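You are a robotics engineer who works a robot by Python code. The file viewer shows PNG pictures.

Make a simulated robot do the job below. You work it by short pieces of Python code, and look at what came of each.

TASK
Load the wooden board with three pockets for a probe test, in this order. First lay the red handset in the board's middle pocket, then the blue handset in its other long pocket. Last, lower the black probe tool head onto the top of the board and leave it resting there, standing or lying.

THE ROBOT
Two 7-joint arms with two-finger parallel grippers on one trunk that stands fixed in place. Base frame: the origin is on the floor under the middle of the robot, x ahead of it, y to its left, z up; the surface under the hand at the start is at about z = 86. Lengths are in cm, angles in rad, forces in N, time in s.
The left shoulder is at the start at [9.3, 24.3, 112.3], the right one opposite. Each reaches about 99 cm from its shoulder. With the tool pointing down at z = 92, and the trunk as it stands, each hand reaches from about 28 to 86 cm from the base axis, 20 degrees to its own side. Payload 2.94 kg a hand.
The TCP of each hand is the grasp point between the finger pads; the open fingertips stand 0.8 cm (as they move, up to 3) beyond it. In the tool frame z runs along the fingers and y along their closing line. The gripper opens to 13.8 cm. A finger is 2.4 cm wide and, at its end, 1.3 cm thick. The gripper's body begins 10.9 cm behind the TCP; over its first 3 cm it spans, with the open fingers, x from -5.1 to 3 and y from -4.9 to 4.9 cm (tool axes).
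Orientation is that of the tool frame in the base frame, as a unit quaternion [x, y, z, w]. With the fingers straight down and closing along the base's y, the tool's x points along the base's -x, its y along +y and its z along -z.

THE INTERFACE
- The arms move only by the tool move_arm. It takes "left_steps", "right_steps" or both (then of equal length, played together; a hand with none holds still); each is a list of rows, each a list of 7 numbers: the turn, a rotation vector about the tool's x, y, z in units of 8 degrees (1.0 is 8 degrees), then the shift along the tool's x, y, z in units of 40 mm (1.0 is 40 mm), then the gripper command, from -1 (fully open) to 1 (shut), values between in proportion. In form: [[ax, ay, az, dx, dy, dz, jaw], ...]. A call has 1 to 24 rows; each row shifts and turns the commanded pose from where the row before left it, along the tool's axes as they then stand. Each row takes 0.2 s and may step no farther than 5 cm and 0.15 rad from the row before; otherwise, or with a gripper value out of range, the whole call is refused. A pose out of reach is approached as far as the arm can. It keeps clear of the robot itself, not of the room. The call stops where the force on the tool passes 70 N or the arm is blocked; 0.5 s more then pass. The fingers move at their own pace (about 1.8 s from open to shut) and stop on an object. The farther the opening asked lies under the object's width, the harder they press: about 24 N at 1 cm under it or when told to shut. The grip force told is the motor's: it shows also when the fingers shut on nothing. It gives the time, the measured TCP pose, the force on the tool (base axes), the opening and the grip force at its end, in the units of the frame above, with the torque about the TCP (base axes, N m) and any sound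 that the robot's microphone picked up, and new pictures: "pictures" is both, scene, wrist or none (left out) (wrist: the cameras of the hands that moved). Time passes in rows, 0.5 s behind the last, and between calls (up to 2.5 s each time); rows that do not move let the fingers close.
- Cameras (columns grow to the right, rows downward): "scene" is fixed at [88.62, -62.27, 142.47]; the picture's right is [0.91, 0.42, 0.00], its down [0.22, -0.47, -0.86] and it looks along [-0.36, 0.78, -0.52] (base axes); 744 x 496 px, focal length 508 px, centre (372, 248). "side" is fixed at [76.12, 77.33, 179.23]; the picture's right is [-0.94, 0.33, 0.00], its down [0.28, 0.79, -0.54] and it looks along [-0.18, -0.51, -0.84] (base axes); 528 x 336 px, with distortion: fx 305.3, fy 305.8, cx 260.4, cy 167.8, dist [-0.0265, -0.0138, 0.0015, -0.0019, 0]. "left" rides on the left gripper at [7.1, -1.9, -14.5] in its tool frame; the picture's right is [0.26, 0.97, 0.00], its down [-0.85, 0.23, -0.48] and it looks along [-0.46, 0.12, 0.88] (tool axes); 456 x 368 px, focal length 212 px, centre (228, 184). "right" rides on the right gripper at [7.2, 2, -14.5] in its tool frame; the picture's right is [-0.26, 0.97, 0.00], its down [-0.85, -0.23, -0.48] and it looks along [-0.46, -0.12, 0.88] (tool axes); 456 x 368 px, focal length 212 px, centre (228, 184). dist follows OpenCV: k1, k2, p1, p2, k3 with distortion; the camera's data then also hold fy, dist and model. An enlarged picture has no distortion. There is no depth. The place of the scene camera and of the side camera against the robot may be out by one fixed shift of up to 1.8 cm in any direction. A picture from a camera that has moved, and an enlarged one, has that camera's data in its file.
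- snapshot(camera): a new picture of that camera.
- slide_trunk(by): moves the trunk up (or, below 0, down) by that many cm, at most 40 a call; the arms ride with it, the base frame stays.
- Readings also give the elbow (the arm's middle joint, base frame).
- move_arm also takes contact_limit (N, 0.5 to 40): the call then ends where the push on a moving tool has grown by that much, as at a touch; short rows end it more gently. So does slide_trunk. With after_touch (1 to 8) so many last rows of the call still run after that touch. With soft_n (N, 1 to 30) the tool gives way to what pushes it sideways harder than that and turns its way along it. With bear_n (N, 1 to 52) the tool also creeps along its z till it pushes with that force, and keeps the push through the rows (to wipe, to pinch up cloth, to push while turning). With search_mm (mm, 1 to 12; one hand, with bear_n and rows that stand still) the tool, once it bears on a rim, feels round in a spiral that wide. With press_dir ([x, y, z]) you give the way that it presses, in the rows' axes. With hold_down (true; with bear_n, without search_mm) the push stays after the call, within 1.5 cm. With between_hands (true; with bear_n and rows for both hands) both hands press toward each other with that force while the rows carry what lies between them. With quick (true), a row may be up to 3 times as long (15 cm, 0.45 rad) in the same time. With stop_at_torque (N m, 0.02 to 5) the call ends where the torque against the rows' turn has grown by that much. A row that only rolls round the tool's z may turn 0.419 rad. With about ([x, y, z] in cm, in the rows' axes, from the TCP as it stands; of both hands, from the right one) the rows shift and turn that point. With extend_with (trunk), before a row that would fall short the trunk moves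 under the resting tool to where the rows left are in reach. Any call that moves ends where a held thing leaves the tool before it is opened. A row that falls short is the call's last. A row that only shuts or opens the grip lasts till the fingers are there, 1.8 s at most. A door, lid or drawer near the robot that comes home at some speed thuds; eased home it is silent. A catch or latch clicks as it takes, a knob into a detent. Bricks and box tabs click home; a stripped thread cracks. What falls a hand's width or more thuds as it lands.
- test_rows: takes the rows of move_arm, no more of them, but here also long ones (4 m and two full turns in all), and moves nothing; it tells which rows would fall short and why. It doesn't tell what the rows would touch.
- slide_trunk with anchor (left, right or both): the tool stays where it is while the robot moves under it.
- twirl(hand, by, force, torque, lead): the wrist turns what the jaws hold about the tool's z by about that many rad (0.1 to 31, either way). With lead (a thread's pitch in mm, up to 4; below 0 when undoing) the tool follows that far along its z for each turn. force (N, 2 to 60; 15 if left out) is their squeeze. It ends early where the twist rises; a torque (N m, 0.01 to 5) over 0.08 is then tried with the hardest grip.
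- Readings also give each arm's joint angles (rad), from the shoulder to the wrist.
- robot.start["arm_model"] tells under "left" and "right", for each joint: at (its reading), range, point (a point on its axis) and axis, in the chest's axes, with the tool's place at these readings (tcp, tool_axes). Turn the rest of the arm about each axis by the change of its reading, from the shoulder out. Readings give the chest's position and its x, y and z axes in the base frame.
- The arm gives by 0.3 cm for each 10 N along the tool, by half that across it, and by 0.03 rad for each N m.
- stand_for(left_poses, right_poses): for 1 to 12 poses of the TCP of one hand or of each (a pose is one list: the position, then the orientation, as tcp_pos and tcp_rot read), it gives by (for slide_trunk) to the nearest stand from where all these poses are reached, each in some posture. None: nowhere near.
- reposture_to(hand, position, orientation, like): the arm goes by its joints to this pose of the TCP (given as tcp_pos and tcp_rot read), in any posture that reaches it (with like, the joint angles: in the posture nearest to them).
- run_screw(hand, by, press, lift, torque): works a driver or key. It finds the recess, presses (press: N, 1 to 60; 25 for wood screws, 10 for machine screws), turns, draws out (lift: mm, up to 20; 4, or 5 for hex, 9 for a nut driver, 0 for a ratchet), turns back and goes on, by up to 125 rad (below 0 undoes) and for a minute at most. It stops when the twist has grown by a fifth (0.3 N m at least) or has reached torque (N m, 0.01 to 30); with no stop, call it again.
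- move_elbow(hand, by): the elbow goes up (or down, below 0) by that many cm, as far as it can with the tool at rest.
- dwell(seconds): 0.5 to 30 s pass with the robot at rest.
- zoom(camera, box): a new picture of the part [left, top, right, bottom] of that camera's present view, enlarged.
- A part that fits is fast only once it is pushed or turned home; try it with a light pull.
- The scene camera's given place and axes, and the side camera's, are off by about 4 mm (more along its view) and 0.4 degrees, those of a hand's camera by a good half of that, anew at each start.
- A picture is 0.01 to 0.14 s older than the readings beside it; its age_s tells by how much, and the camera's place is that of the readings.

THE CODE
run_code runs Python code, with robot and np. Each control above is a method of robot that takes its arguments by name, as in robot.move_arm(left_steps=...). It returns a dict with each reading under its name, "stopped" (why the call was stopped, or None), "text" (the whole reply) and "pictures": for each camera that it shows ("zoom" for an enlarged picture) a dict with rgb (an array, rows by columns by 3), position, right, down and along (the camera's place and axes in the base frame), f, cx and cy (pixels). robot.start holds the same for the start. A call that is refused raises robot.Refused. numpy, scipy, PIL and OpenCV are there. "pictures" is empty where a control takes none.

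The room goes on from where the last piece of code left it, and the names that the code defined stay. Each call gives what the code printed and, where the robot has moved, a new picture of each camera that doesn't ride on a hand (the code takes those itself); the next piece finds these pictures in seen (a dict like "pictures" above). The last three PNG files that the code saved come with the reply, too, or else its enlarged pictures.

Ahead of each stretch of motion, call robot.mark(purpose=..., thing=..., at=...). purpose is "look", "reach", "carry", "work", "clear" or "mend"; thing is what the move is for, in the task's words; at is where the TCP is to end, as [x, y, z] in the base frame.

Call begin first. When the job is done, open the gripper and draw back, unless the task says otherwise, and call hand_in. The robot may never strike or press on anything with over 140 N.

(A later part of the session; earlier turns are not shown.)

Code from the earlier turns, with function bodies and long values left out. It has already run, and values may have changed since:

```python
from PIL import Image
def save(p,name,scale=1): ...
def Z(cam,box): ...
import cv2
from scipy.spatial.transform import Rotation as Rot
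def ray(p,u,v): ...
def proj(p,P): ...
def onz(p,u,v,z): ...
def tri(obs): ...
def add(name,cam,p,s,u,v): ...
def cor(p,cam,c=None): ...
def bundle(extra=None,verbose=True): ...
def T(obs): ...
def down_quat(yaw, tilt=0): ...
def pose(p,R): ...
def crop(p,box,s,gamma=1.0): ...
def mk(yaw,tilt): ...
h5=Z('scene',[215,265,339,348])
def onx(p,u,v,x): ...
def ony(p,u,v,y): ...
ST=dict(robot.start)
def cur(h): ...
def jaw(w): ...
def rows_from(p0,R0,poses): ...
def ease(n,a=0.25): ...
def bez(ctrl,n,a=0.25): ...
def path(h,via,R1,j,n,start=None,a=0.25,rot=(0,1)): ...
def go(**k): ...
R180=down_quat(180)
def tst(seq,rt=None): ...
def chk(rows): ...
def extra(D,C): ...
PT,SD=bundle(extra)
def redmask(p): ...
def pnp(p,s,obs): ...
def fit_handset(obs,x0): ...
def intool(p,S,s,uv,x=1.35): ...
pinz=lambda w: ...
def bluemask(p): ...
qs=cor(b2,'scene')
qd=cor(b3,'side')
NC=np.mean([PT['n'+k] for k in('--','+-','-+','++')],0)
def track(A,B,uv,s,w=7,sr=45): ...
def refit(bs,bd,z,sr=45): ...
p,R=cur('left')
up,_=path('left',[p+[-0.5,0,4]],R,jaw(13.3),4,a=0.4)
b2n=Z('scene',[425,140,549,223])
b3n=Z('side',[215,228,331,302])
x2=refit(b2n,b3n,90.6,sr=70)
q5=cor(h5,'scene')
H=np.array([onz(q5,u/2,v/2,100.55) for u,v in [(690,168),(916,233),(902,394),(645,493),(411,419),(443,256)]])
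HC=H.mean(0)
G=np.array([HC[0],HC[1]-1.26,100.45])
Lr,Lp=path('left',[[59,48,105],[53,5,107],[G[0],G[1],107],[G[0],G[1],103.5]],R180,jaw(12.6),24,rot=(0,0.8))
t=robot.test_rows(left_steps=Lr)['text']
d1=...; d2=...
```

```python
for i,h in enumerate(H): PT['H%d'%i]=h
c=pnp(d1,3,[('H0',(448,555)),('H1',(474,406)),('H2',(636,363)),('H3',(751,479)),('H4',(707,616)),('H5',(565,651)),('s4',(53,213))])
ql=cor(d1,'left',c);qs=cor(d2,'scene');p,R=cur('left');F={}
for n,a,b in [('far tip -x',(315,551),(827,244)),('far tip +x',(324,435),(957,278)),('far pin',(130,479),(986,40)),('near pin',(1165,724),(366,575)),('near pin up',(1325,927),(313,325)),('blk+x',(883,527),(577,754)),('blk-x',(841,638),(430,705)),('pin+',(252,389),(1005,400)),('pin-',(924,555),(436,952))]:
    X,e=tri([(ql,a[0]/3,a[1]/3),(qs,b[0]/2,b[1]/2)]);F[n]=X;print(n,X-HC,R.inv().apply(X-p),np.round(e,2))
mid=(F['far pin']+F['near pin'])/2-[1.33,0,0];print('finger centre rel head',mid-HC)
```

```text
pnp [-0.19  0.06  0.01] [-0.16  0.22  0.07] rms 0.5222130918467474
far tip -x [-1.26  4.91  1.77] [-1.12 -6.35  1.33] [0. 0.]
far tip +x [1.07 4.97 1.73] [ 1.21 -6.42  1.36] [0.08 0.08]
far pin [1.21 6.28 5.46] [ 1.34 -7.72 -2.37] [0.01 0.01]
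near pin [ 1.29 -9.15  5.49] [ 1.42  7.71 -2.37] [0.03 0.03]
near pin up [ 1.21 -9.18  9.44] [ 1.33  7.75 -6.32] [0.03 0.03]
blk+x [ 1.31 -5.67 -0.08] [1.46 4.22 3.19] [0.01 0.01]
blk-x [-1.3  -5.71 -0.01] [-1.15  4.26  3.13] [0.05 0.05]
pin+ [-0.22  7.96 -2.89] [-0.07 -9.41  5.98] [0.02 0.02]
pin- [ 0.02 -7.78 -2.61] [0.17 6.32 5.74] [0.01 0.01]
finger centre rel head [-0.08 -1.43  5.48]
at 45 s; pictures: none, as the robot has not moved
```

```python
p,R=cur('left');d=np.array([0.05,0.12,-3.05])
Lr,_=path('left',[p+[0.05,0.12,-1],p+d],R,jaw(12.6),8,a=0.25)
r=go(left_steps=Lr,contact_limit=5);print(cur('left')[0]-p)
J=1.0
if r['stopped'] is None:
    go(left_steps=[[0,0,0,0,0,0,jaw(9.8)]]*2)
d1=Z('left',[70,40,390,298]);crop(d1,[0,0,456,368],3,0.55).save('a.png')
d2=Z('scene',[190,255,355,365]);crop(d2,[0,0,744,496],2,0.55).save('b.png')
d3=Z('side',[200,48,288,104]);crop(d3,[0,0,528,336],3,0.55).save('c.png')
```

```text
time: 47.1
left_tcp_pos: [51.01, -18.25, 100.58]
left_tcp_rot: [1.0, 0.0, -0.001, 0.001]
left_ft_force: [0.0, 0.8, 0.8]
left_moment: [0.0, 0.0, 0.01]
left_opening: 12.61
left_finger_force: 0.1
left_joint angles: [2.072, 0.311, -1.435, 1.155, -1.183, 1.555, 1.262]
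left_elbow: [43.51, 15.96, 125.6]
right_tcp_pos: [49.91, -46.2, 110.11]
right_tcp_rot: [0.0, 1.0, 0.0, -0.001]
right_ft_force: [-0.2, -0.5, 0.3]
right_moment: [0.0, -0.01, -0.03]
right_opening: 13.82
right_finger_force: 0.1
right_joint angles: [1.841, 1.758, -1.246, 1.929, 2.021, -1.829, 0.644]
right_elbow: [17.91, -58.39, 125.69]
left joints allow a turn about the tool's z of: [4.189, -2.443]
trunk travel left (down, up): [-28.1, 45.3]
chest position: [4.96, -0.08, 111.08]
chest axes: [[0.9906, 0.0001, -0.1371], [0.0, 1.0, 0.0005], [0.1371, -0.0005, 0.9906]]
[ 0.17  0.23 -3.08]
time: 48.3
left_tcp_pos: [51.01, -18.21, 100.56]
left_tcp_rot: [1.0, 0.0, -0.001, 0.002]
left_ft_force: [0.3, -0.2, 3.6]
left_mean force: [0.18, -0.65, 0.31]
left_moment: [0.77, -0.03, 0.01]
left_opening: 11.26
left_finger_force: 23.7
left_joint angles: [2.07, 0.312, -1.435, 1.157, -1.183, 1.553, 1.262]
left_elbow: [44.04, 15.81, 125.63]
right_tcp_pos: [49.9, -46.2, 110.11]
right_tcp_rot: [0.0, 1.0, 0.0, -0.001]
right_ft_force: [-1.1, 0.1, 0.6]
right_mean force: [0.21, 0.14, 0.13]
right_moment: [0.04, 0.02, 0.01]
right_opening: 13.82
right_finger_force: 0.1
right_joint angles: [1.841, 1.758, -1.246, 1.929, 2.021, -1.829, 0.644]
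right_elbow: [17.91, -58.39, 125.69]
left joints allow a turn about the tool's z of: [4.189, -2.443]
trunk travel left (down, up): [-28.1, 45.3]
chest position: [4.96, -0.08, 111.08]
chest axes: [[0.9906, 0.0001, -0.137], [0.0, 1.0, 0.0004], [0.137, -0.0004, 0.9906]]
at 48 s; pictures: scene, side, a.png, b.png, c.png
```

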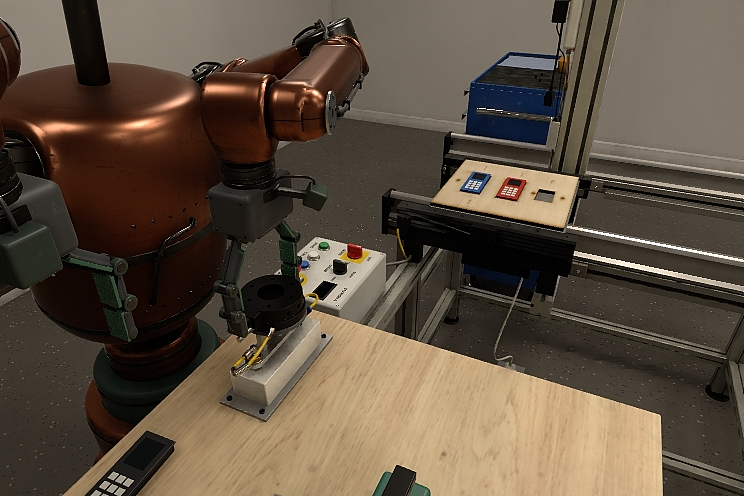

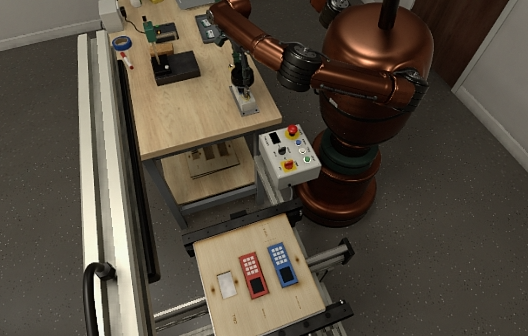

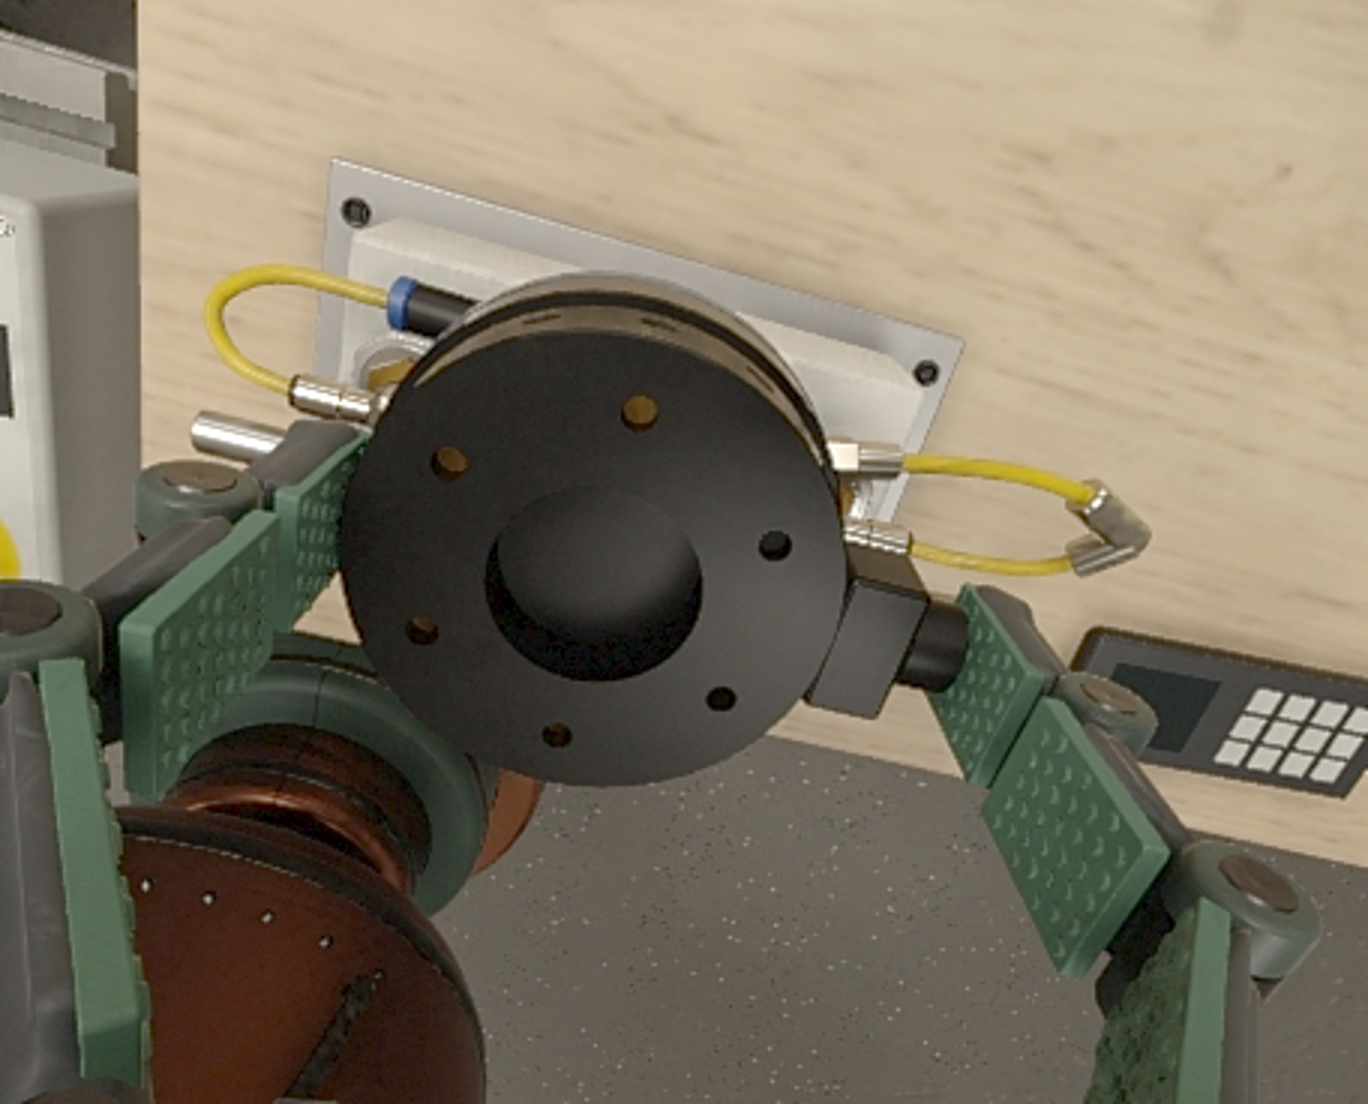

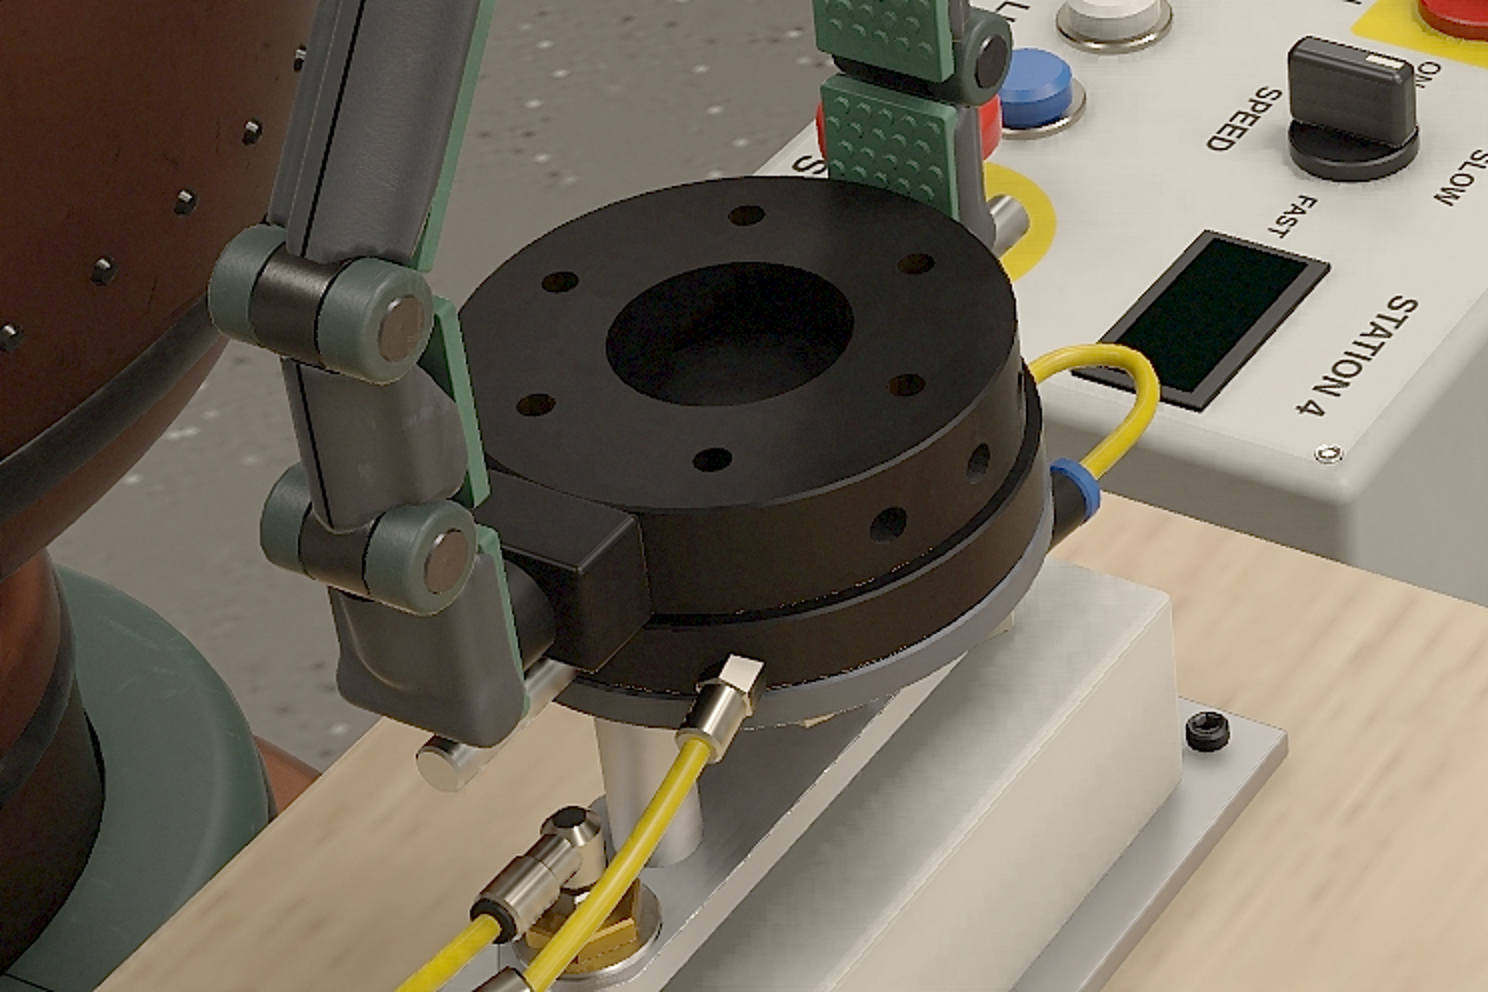

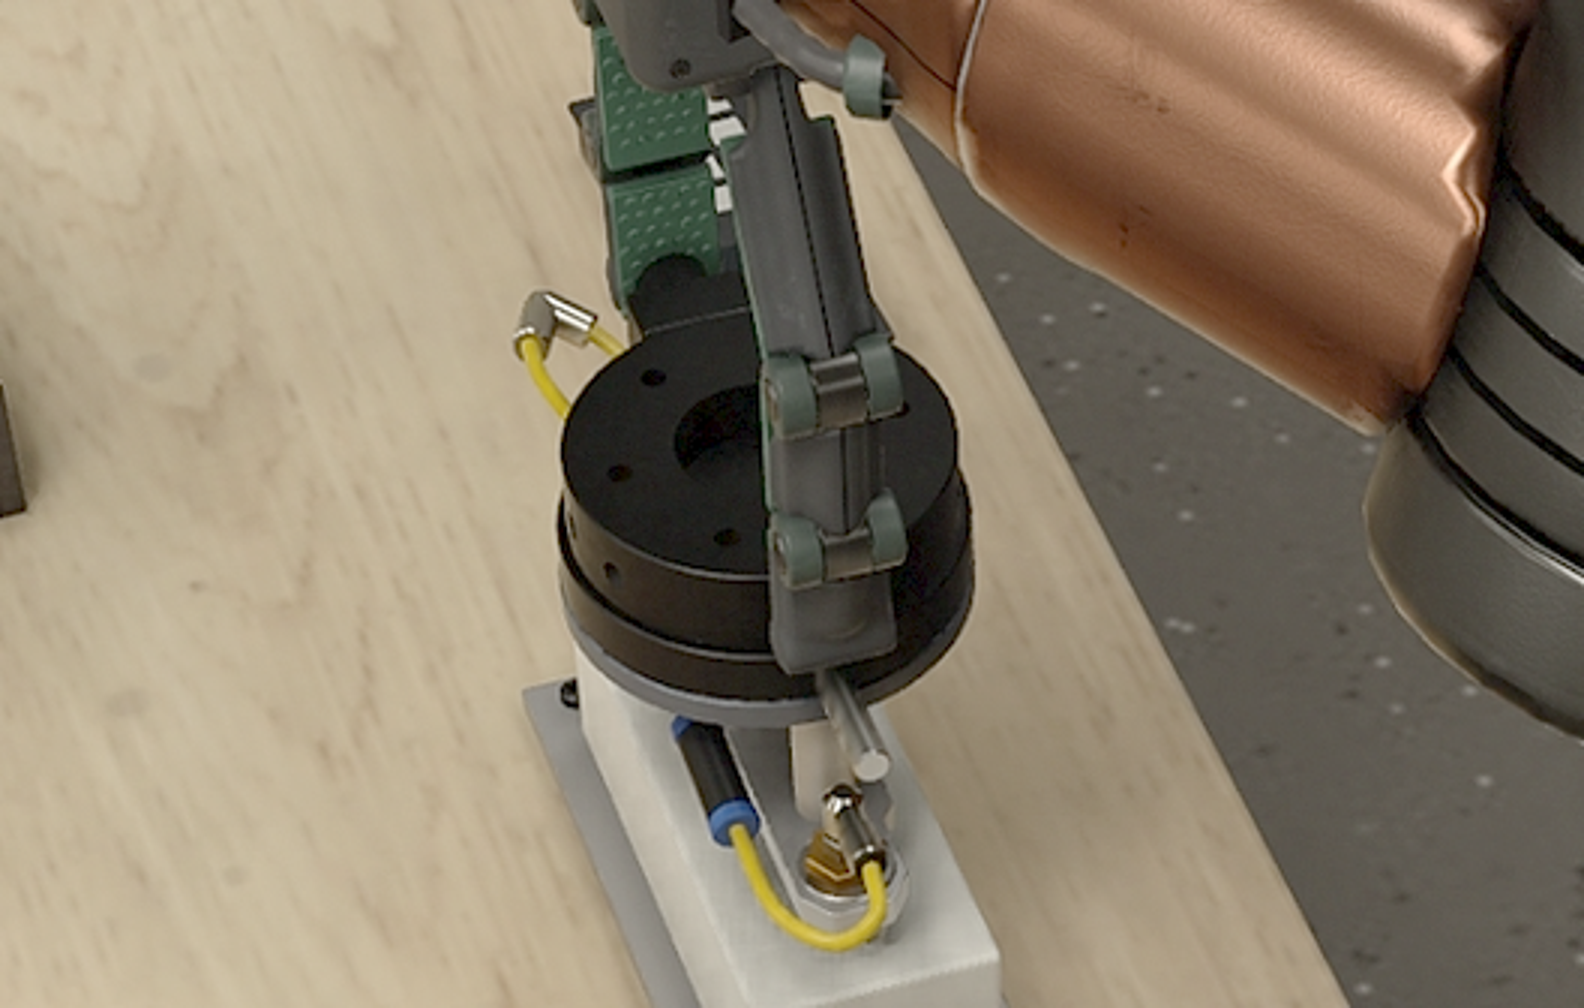

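```python
J=jaw(9.8);SH=dict(ST)
p,R=cur('left')
robot.mark(purpose='carry',thing='black probe tool head',at=list(p+[0,0,6.5]))
Lr,_=path('left',[p+[0,0,6.5]],R,J,14,a=0.25)
r=go(left_steps=Lr+[[0,0,0,0,0,0,J]]*3,contact_limit=25);print(cur('left')[0]-p)
SL=dict(ST)
e1=Z('left',[70,40,390,298]);crop(e1,[0,0,456,368],3,0.55).save('a.png')
e2=Z('scene',[195,285,360,395]);crop(e2,[0,0,744,496],2,0.65).save('b.png')
e3=Z('side',[200,52,288,108]);crop(e3,[0,0,528,336],3,0.65).save('c.png')
```

```text
time: 52.2
left_tcp_pos: [50.9, -18.21, 107.18]
left_tcp_rot: [1.0, 0.0, -0.001, 0.002]
left_ft_force: [0.9, 0.7, -7.8]
left_mean force: [0.15, 0.01, -8.26]
left_moment: [-0.07, 0.03, -0.01]
left_opening: 11.26
left_finger_force: 23.7
left_joint angles: [2.149, 0.321, -1.395, 1.073, -1.133, 1.651, 1.218]
left_elbow: [42.65, 15.64, 128.38]
right_tcp_pos: [49.95, -46.21, 110.09]
right_tcp_rot: [0.0, 1.0, 0.0, -0.002]
right_ft_force: [0.2, -1.0, -0.7]
right_mean force: [-0.02, 0.23, 0.22]
right_moment: [0.02, 0.0, -0.02]
right_opening: 13.82
right_finger_force: 0.0
right_joint angles: [1.841, 1.758, -1.244, 1.929, 2.021, -1.829, 0.644]
right_elbow: [17.91, -58.39, 125.69]
left joints allow a turn about the tool's z of: [4.189, -2.269]
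trunk travel left (down, up): [-28.1, 45.3]
chest position: [5.01, -0.09, 111.08]
chest axes: [[0.9905, 0.0001, -0.1375], [0.0, 1.0, 0.0005], [0.1375, -0.0005, 0.9905]]
[-0.11  0.    6.62]
at 52 s; pictures: scene, side, a.png, b.png, c.png
```

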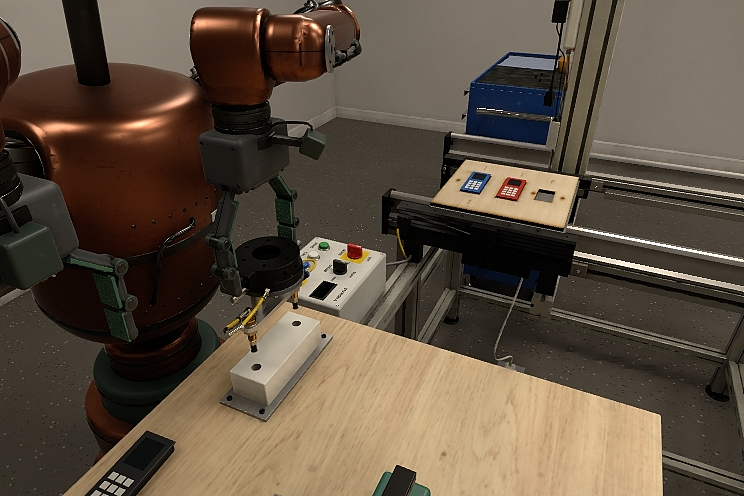

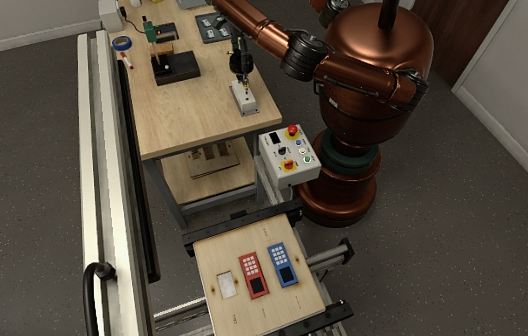

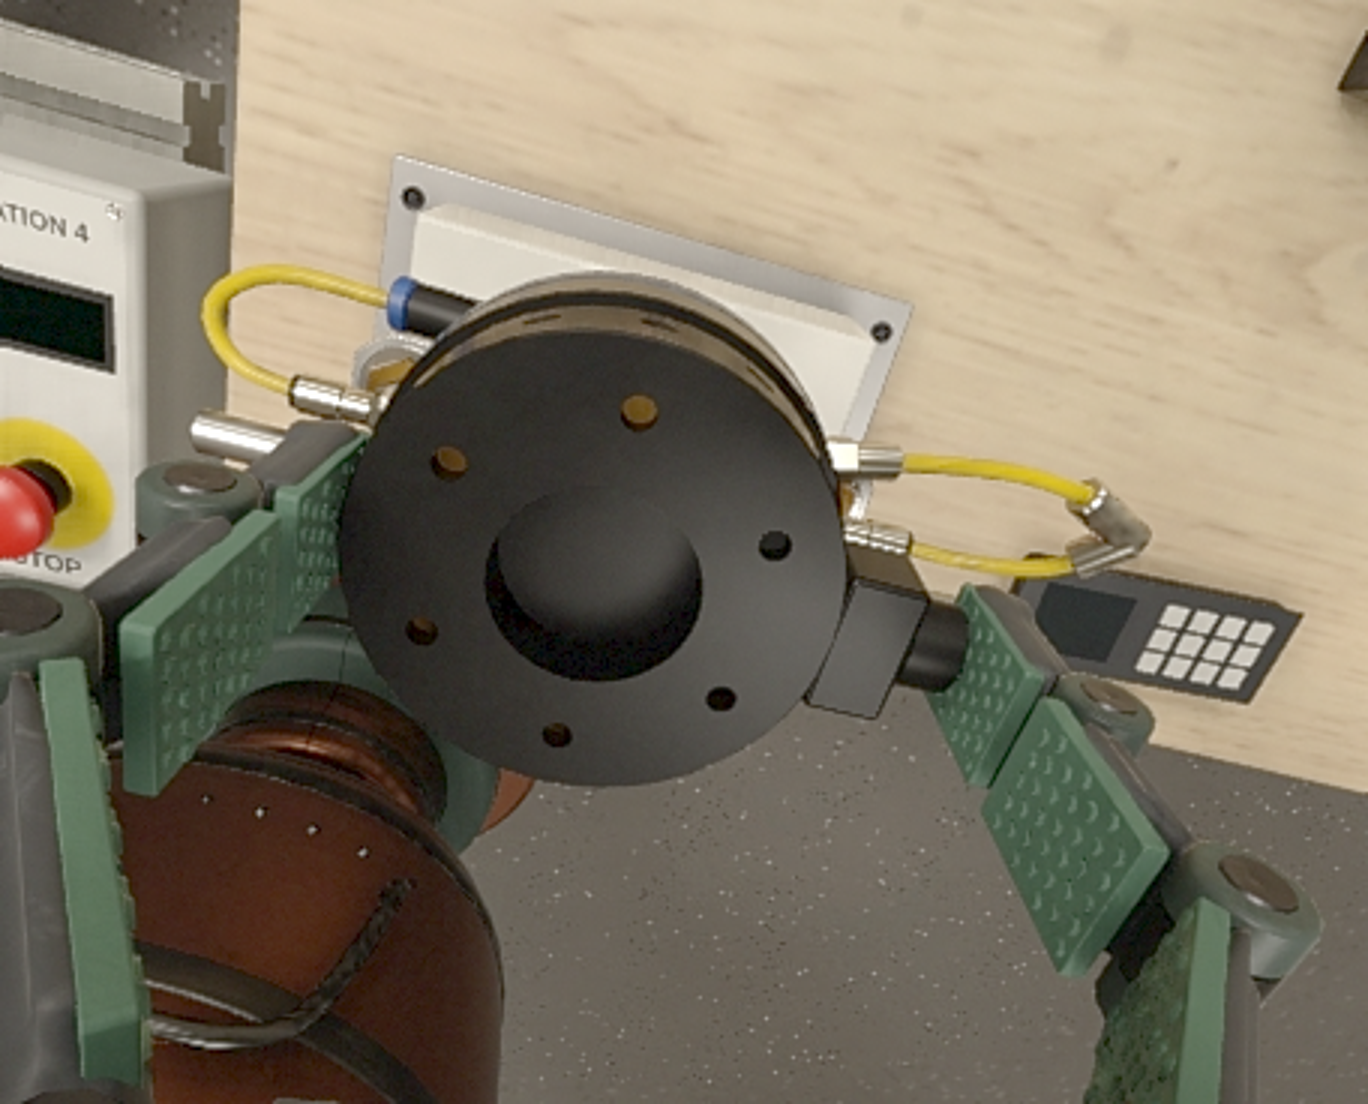

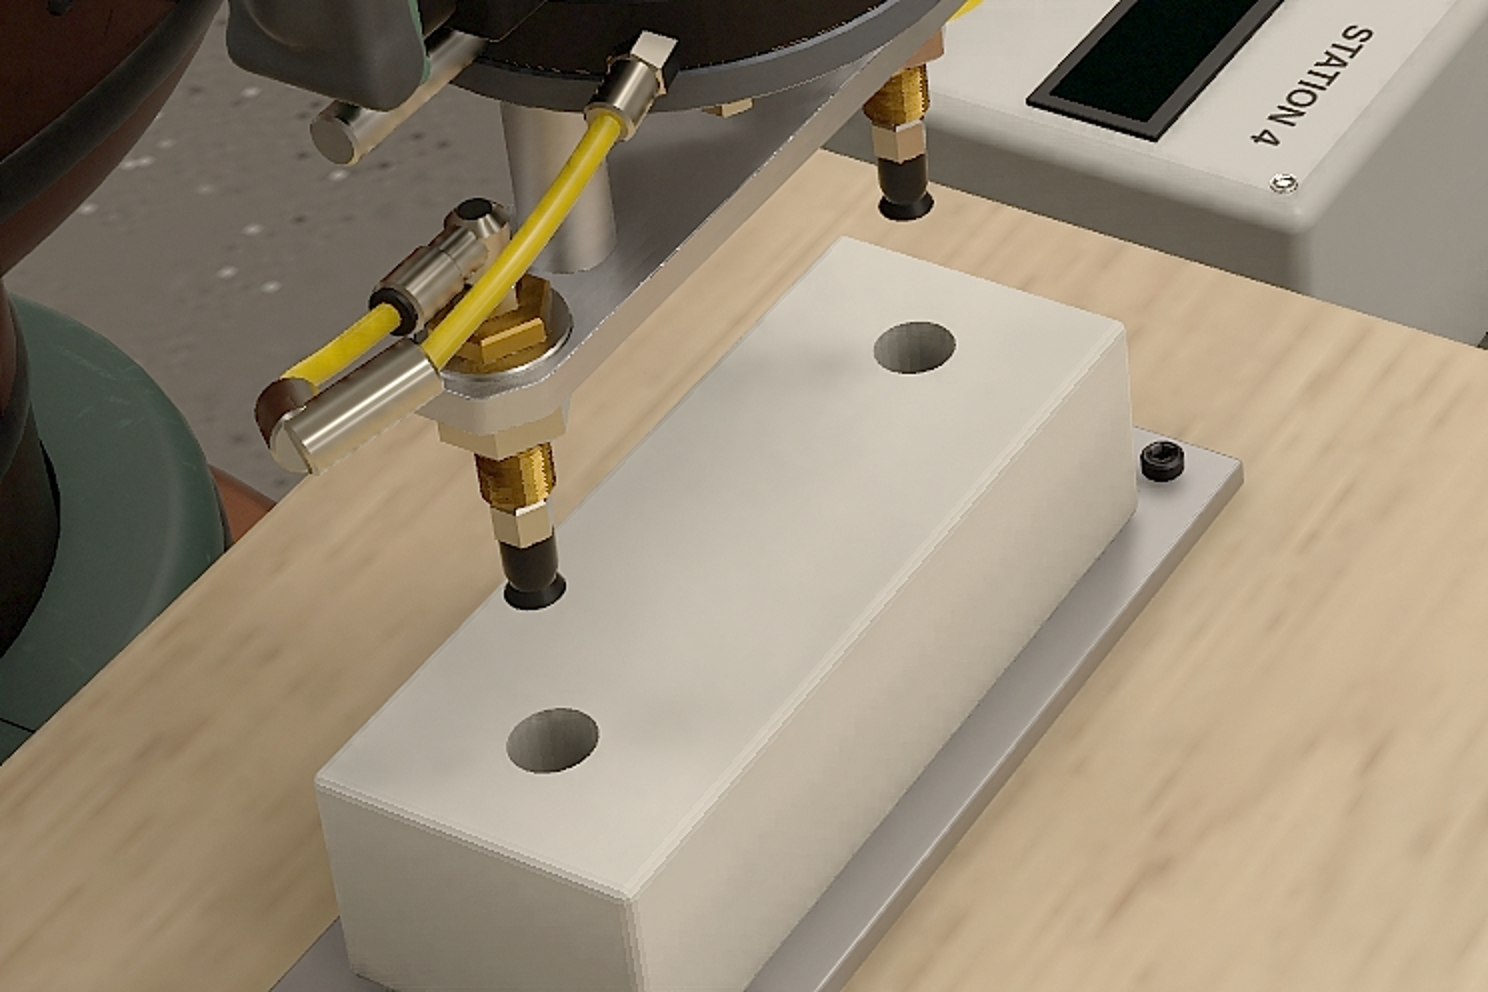

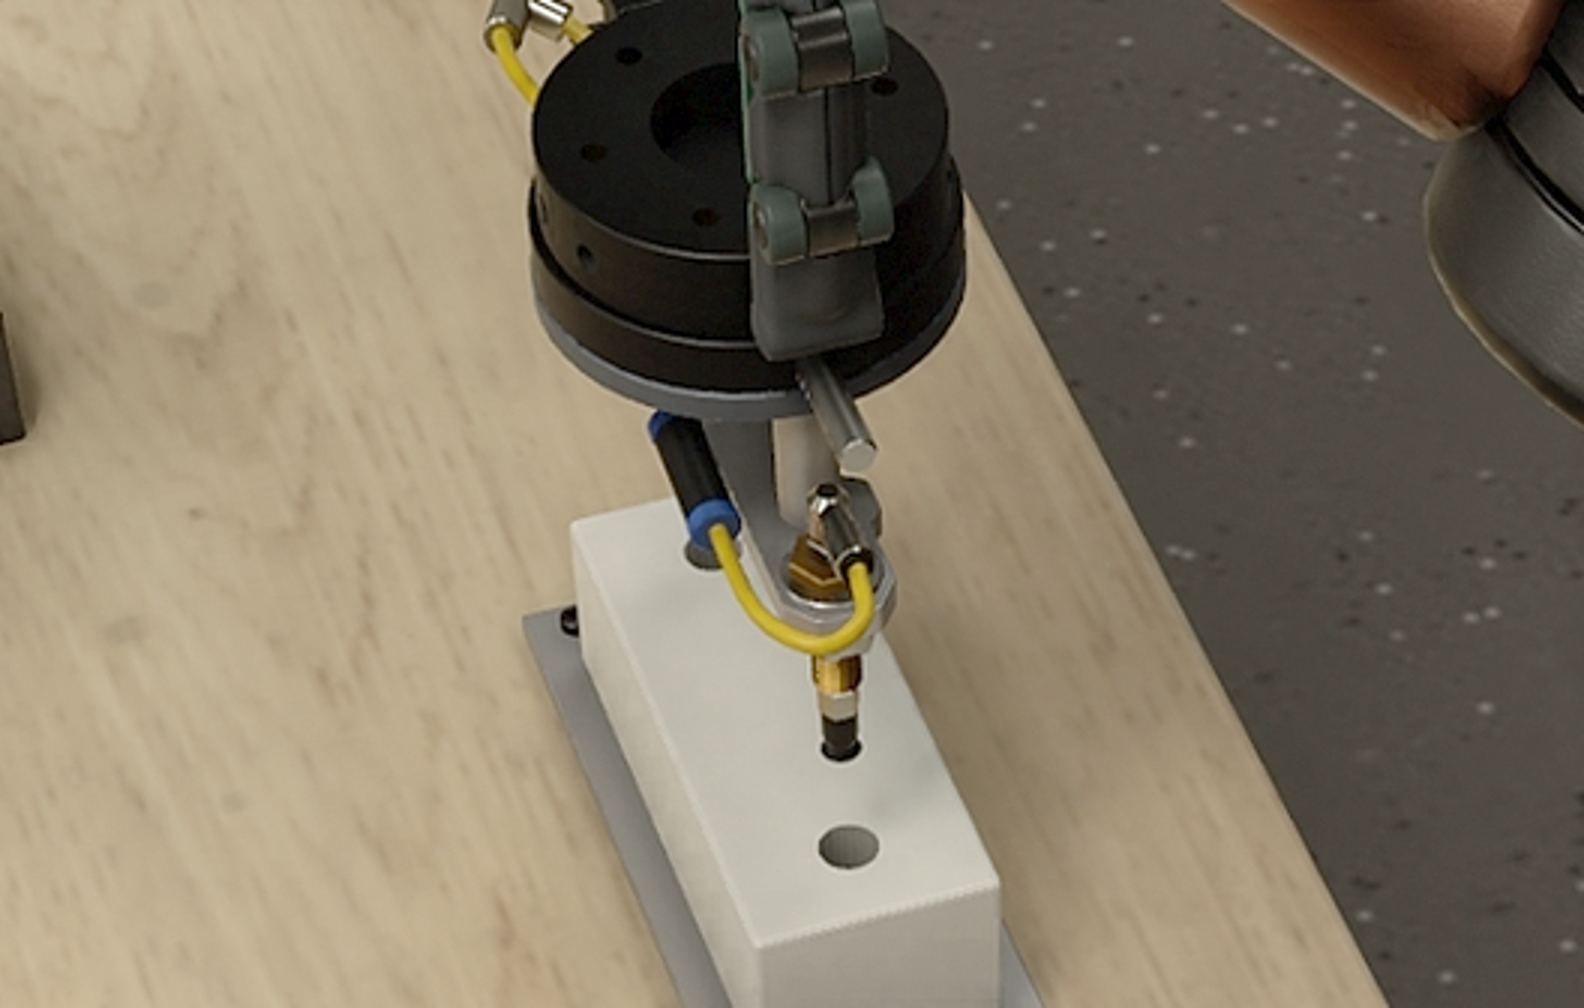

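```python
qs=cor(e2,'scene');qd=cor(e3,'side');p,R=cur('left')
e4=Z('scene',[205,222,329,305]);crop(e4,[0,0,744,496],2,0.5).save('a.png')
crop(e3,[230,120,330,270],8,0.7).save('b.png')
Hs=np.array([onz(qd,u/3,v/3,107.15) for u,v in [(706,216),(594,151),(629,55),(885,87)]])
print(Hs-H[[1,2,3,5]])
O=HC+(Hs-H[[1,2,3,5]]).mean(0);print('O',O,'rel tcp',O-p)
X,e=tri([(qs,905/2,204/2),(qd,841/3,747/3)]);print('tip+',X-O,e)
print('tip-',onz(qs,535/2,591/2,X[2])-O,'dia',np.linalg.norm(onz(qs,504/2,593/2,X[2])-onz(qs,566/2,589/2,X[2])))
print('holes',tri([(qs,914/2,347/2),(qd,849/3,847/3)]),tri([(qs,553/2,740/2),(qd,711/3,551/3)]))
print('pin ends',onx(qs,332/2,139/2,O[0])-O,onx(qd,858/3,455/3,O[0])-O)
for z in (-8,-8.3): print('lobe',[onz(qd,u/3,v/3,O[2]+z)-O for u,v in [(868,485),(881,510),(872,522),(895,570),(780,600),(730,490)]])
print('bar edge',[onz(qs,u/2,v/2,O[2]-8.2)-O for u,v in [(560,368),(900,45)]])
```

```text
[[0.1  0.21 6.6 ]
 [0.1  0.22 6.6 ]
 [0.1  0.22 6.6 ]
 [0.14 0.24 6.6 ]]
O [ 51.09 -16.81 107.15] rel tcp [ 0.19  1.4  -0.03]
tip+ [ -0.05   5.11 -13.06] [0.02329276365190284, 0.02329276365191364]
tip- [ -0.02  -5.42 -13.06] dia 0.9340385698728763
holes (array([ 50.95, -11.74,  90.96]), [0.027151157029533447, 0.027151157029546916]) (array([ 51.02, -22.27,  90.98]), [0.045136600974598706, 0.04513660097460066])
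pin ends [ 0.   -7.97 -2.71] [ 0.   7.7 -2.7]
lobe [array([-1.64,  2.72, -8.  ]), array([-1.66,  3.58, -8.  ]), array([-1.35,  3.88, -8.  ]), array([-1.35,  5.5 , -8.  ]), array([ 1.29,  5.57, -8.  ]), array([ 1.28,  1.87, -8.  ])]
lobe [array([-1.73,  2.38, -8.3 ]), array([-1.75,  3.25, -8.3 ]), array([-1.45,  3.55, -8.3 ]), array([-1.45,  5.18, -8.3 ]), array([ 1.21,  5.25, -8.3 ]), array([ 1.19,  1.53, -8.3 ])]
bar edge [array([ 1.19, -5.49, -8.2 ]), array([ 1.34,  3.45, -8.2 ])]
at 52 s; pictures: a.png, b.png
```

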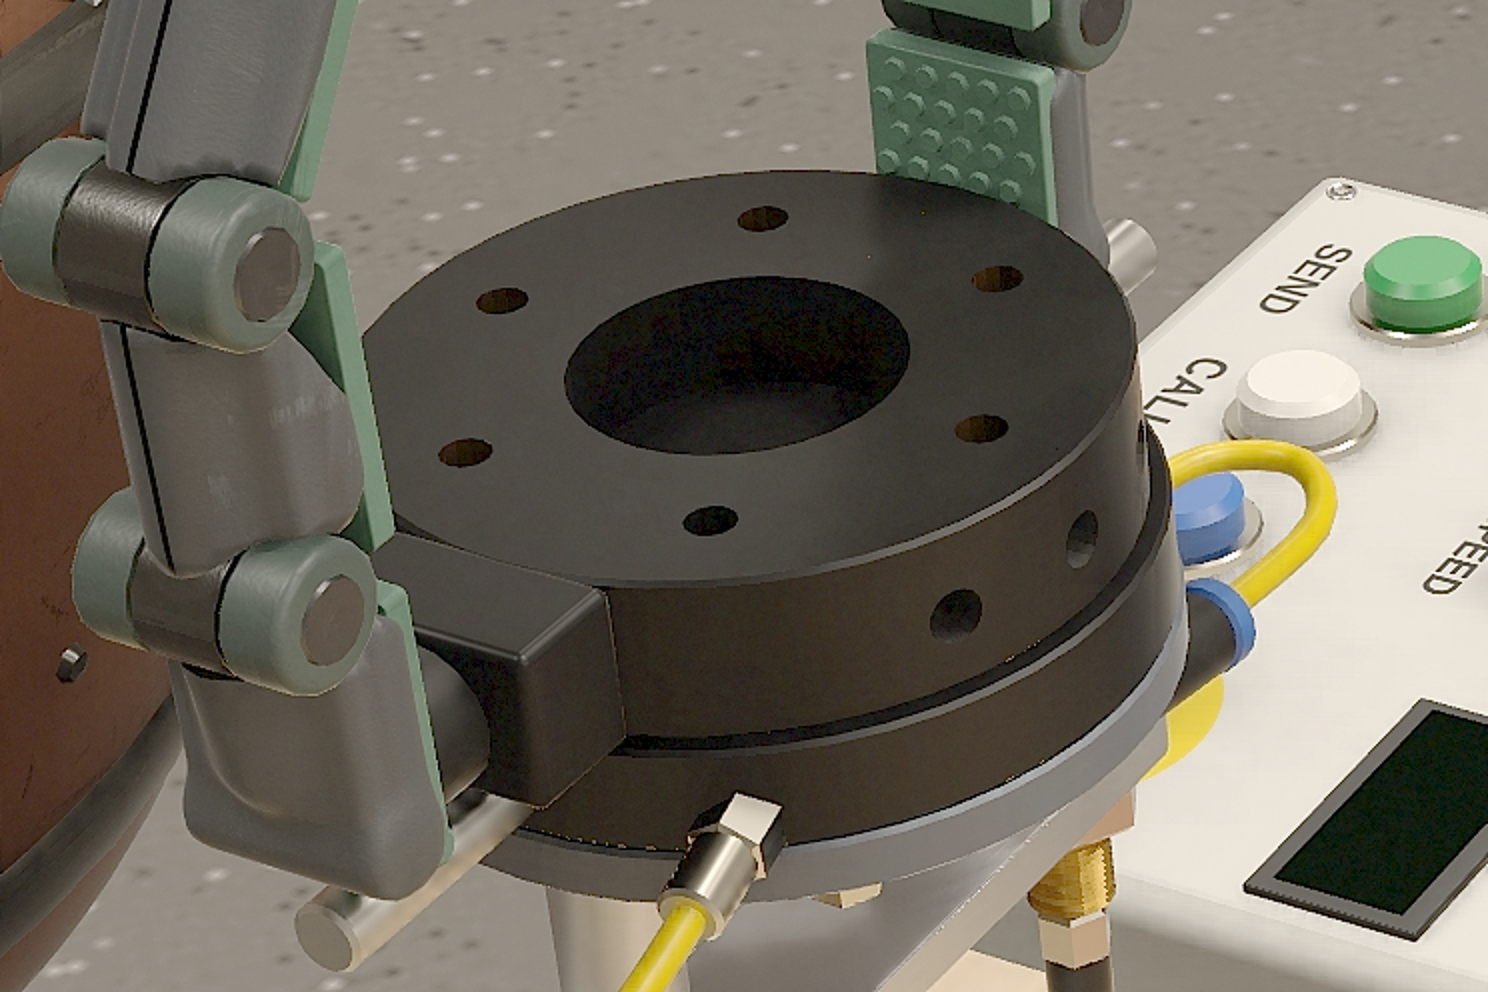

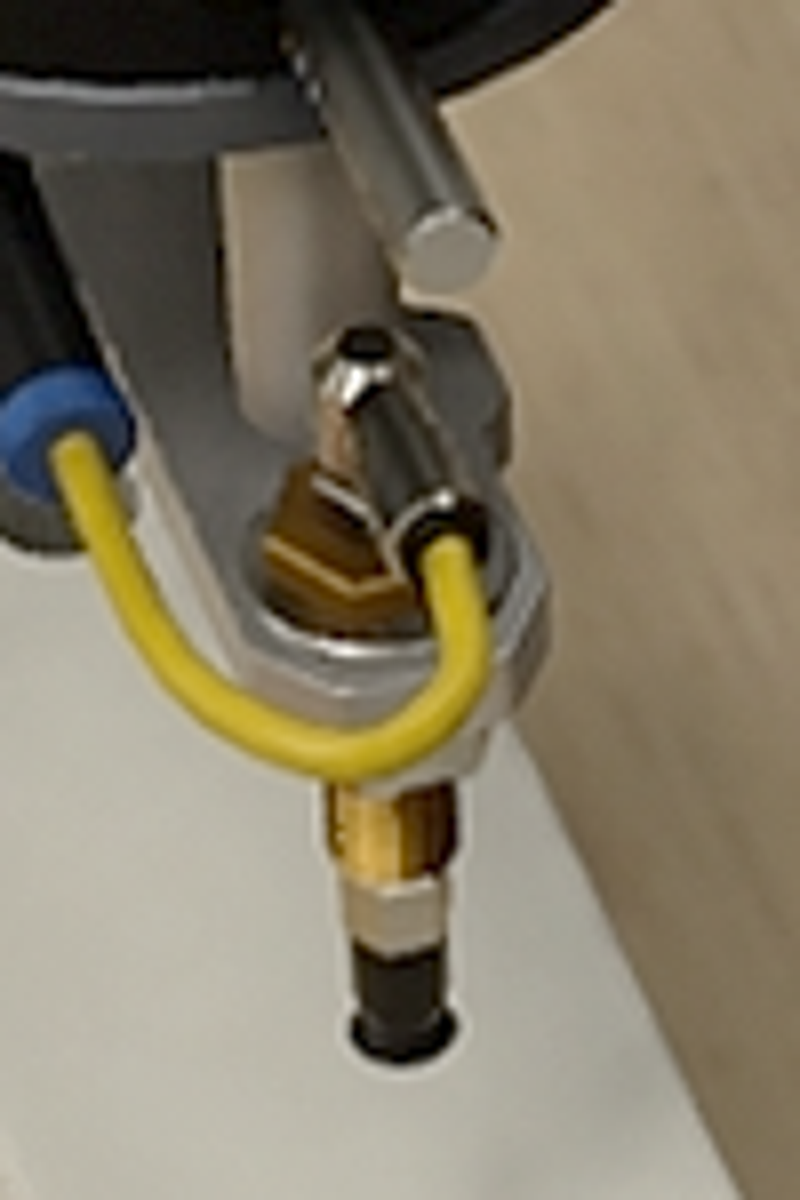

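```python
s=robot.snapshot(camera='left');print([k for k in s.keys()],s.get('left_moment'))
s=robot.test_rows(left_steps=[[0,0,0,0,0,0,J]]);print([k for k in s.keys()],s.get('left_moment'))
q=cor(e4,'scene')
Hh=np.array([tri([(q,a[0]/2,a[1]/2),(qd,b[0]/3,b[1]/3)])[0] for a,b in [((997,278),(706,216)),((982,428),(594,151)),((711,521),(629,55)),((502,301),(885,87))]])
O=HC+(Hh-H[[1,2,3,5]]).mean(0);print('O',O,O-p,'tip+',X-O)
im=np.array(crop(e4,[0,0,744,496],2,0.5))
th=np.linspace(0,2*np.pi,120)
for Rr_,z,col in [(4.35,0,(255,0,0)),(4.55,-2.1,(0,255,0)),(4.55,-3.85,(0,255,255))]:
    for uv in proj(q,O+np.c_[Rr_*np.cos(th),Rr_*np.sin(th),z+0*th])*2: cv2.circle(im,(int(uv[0]),int(uv[1])),2,col,-1)
Image.fromarray(im).save('a.png')
```

```text
['stopped', 'text', 'taken', 'pictures'] None
['stopped', 'text', 'every row is in reach', 'pictures'] None
O [ 51.05 -16.96 107.02] [ 0.15  1.25 -0.16] tip+ [ -0.02   5.26 -12.94]
at 52 s; pictures: scene, side, a.png
```

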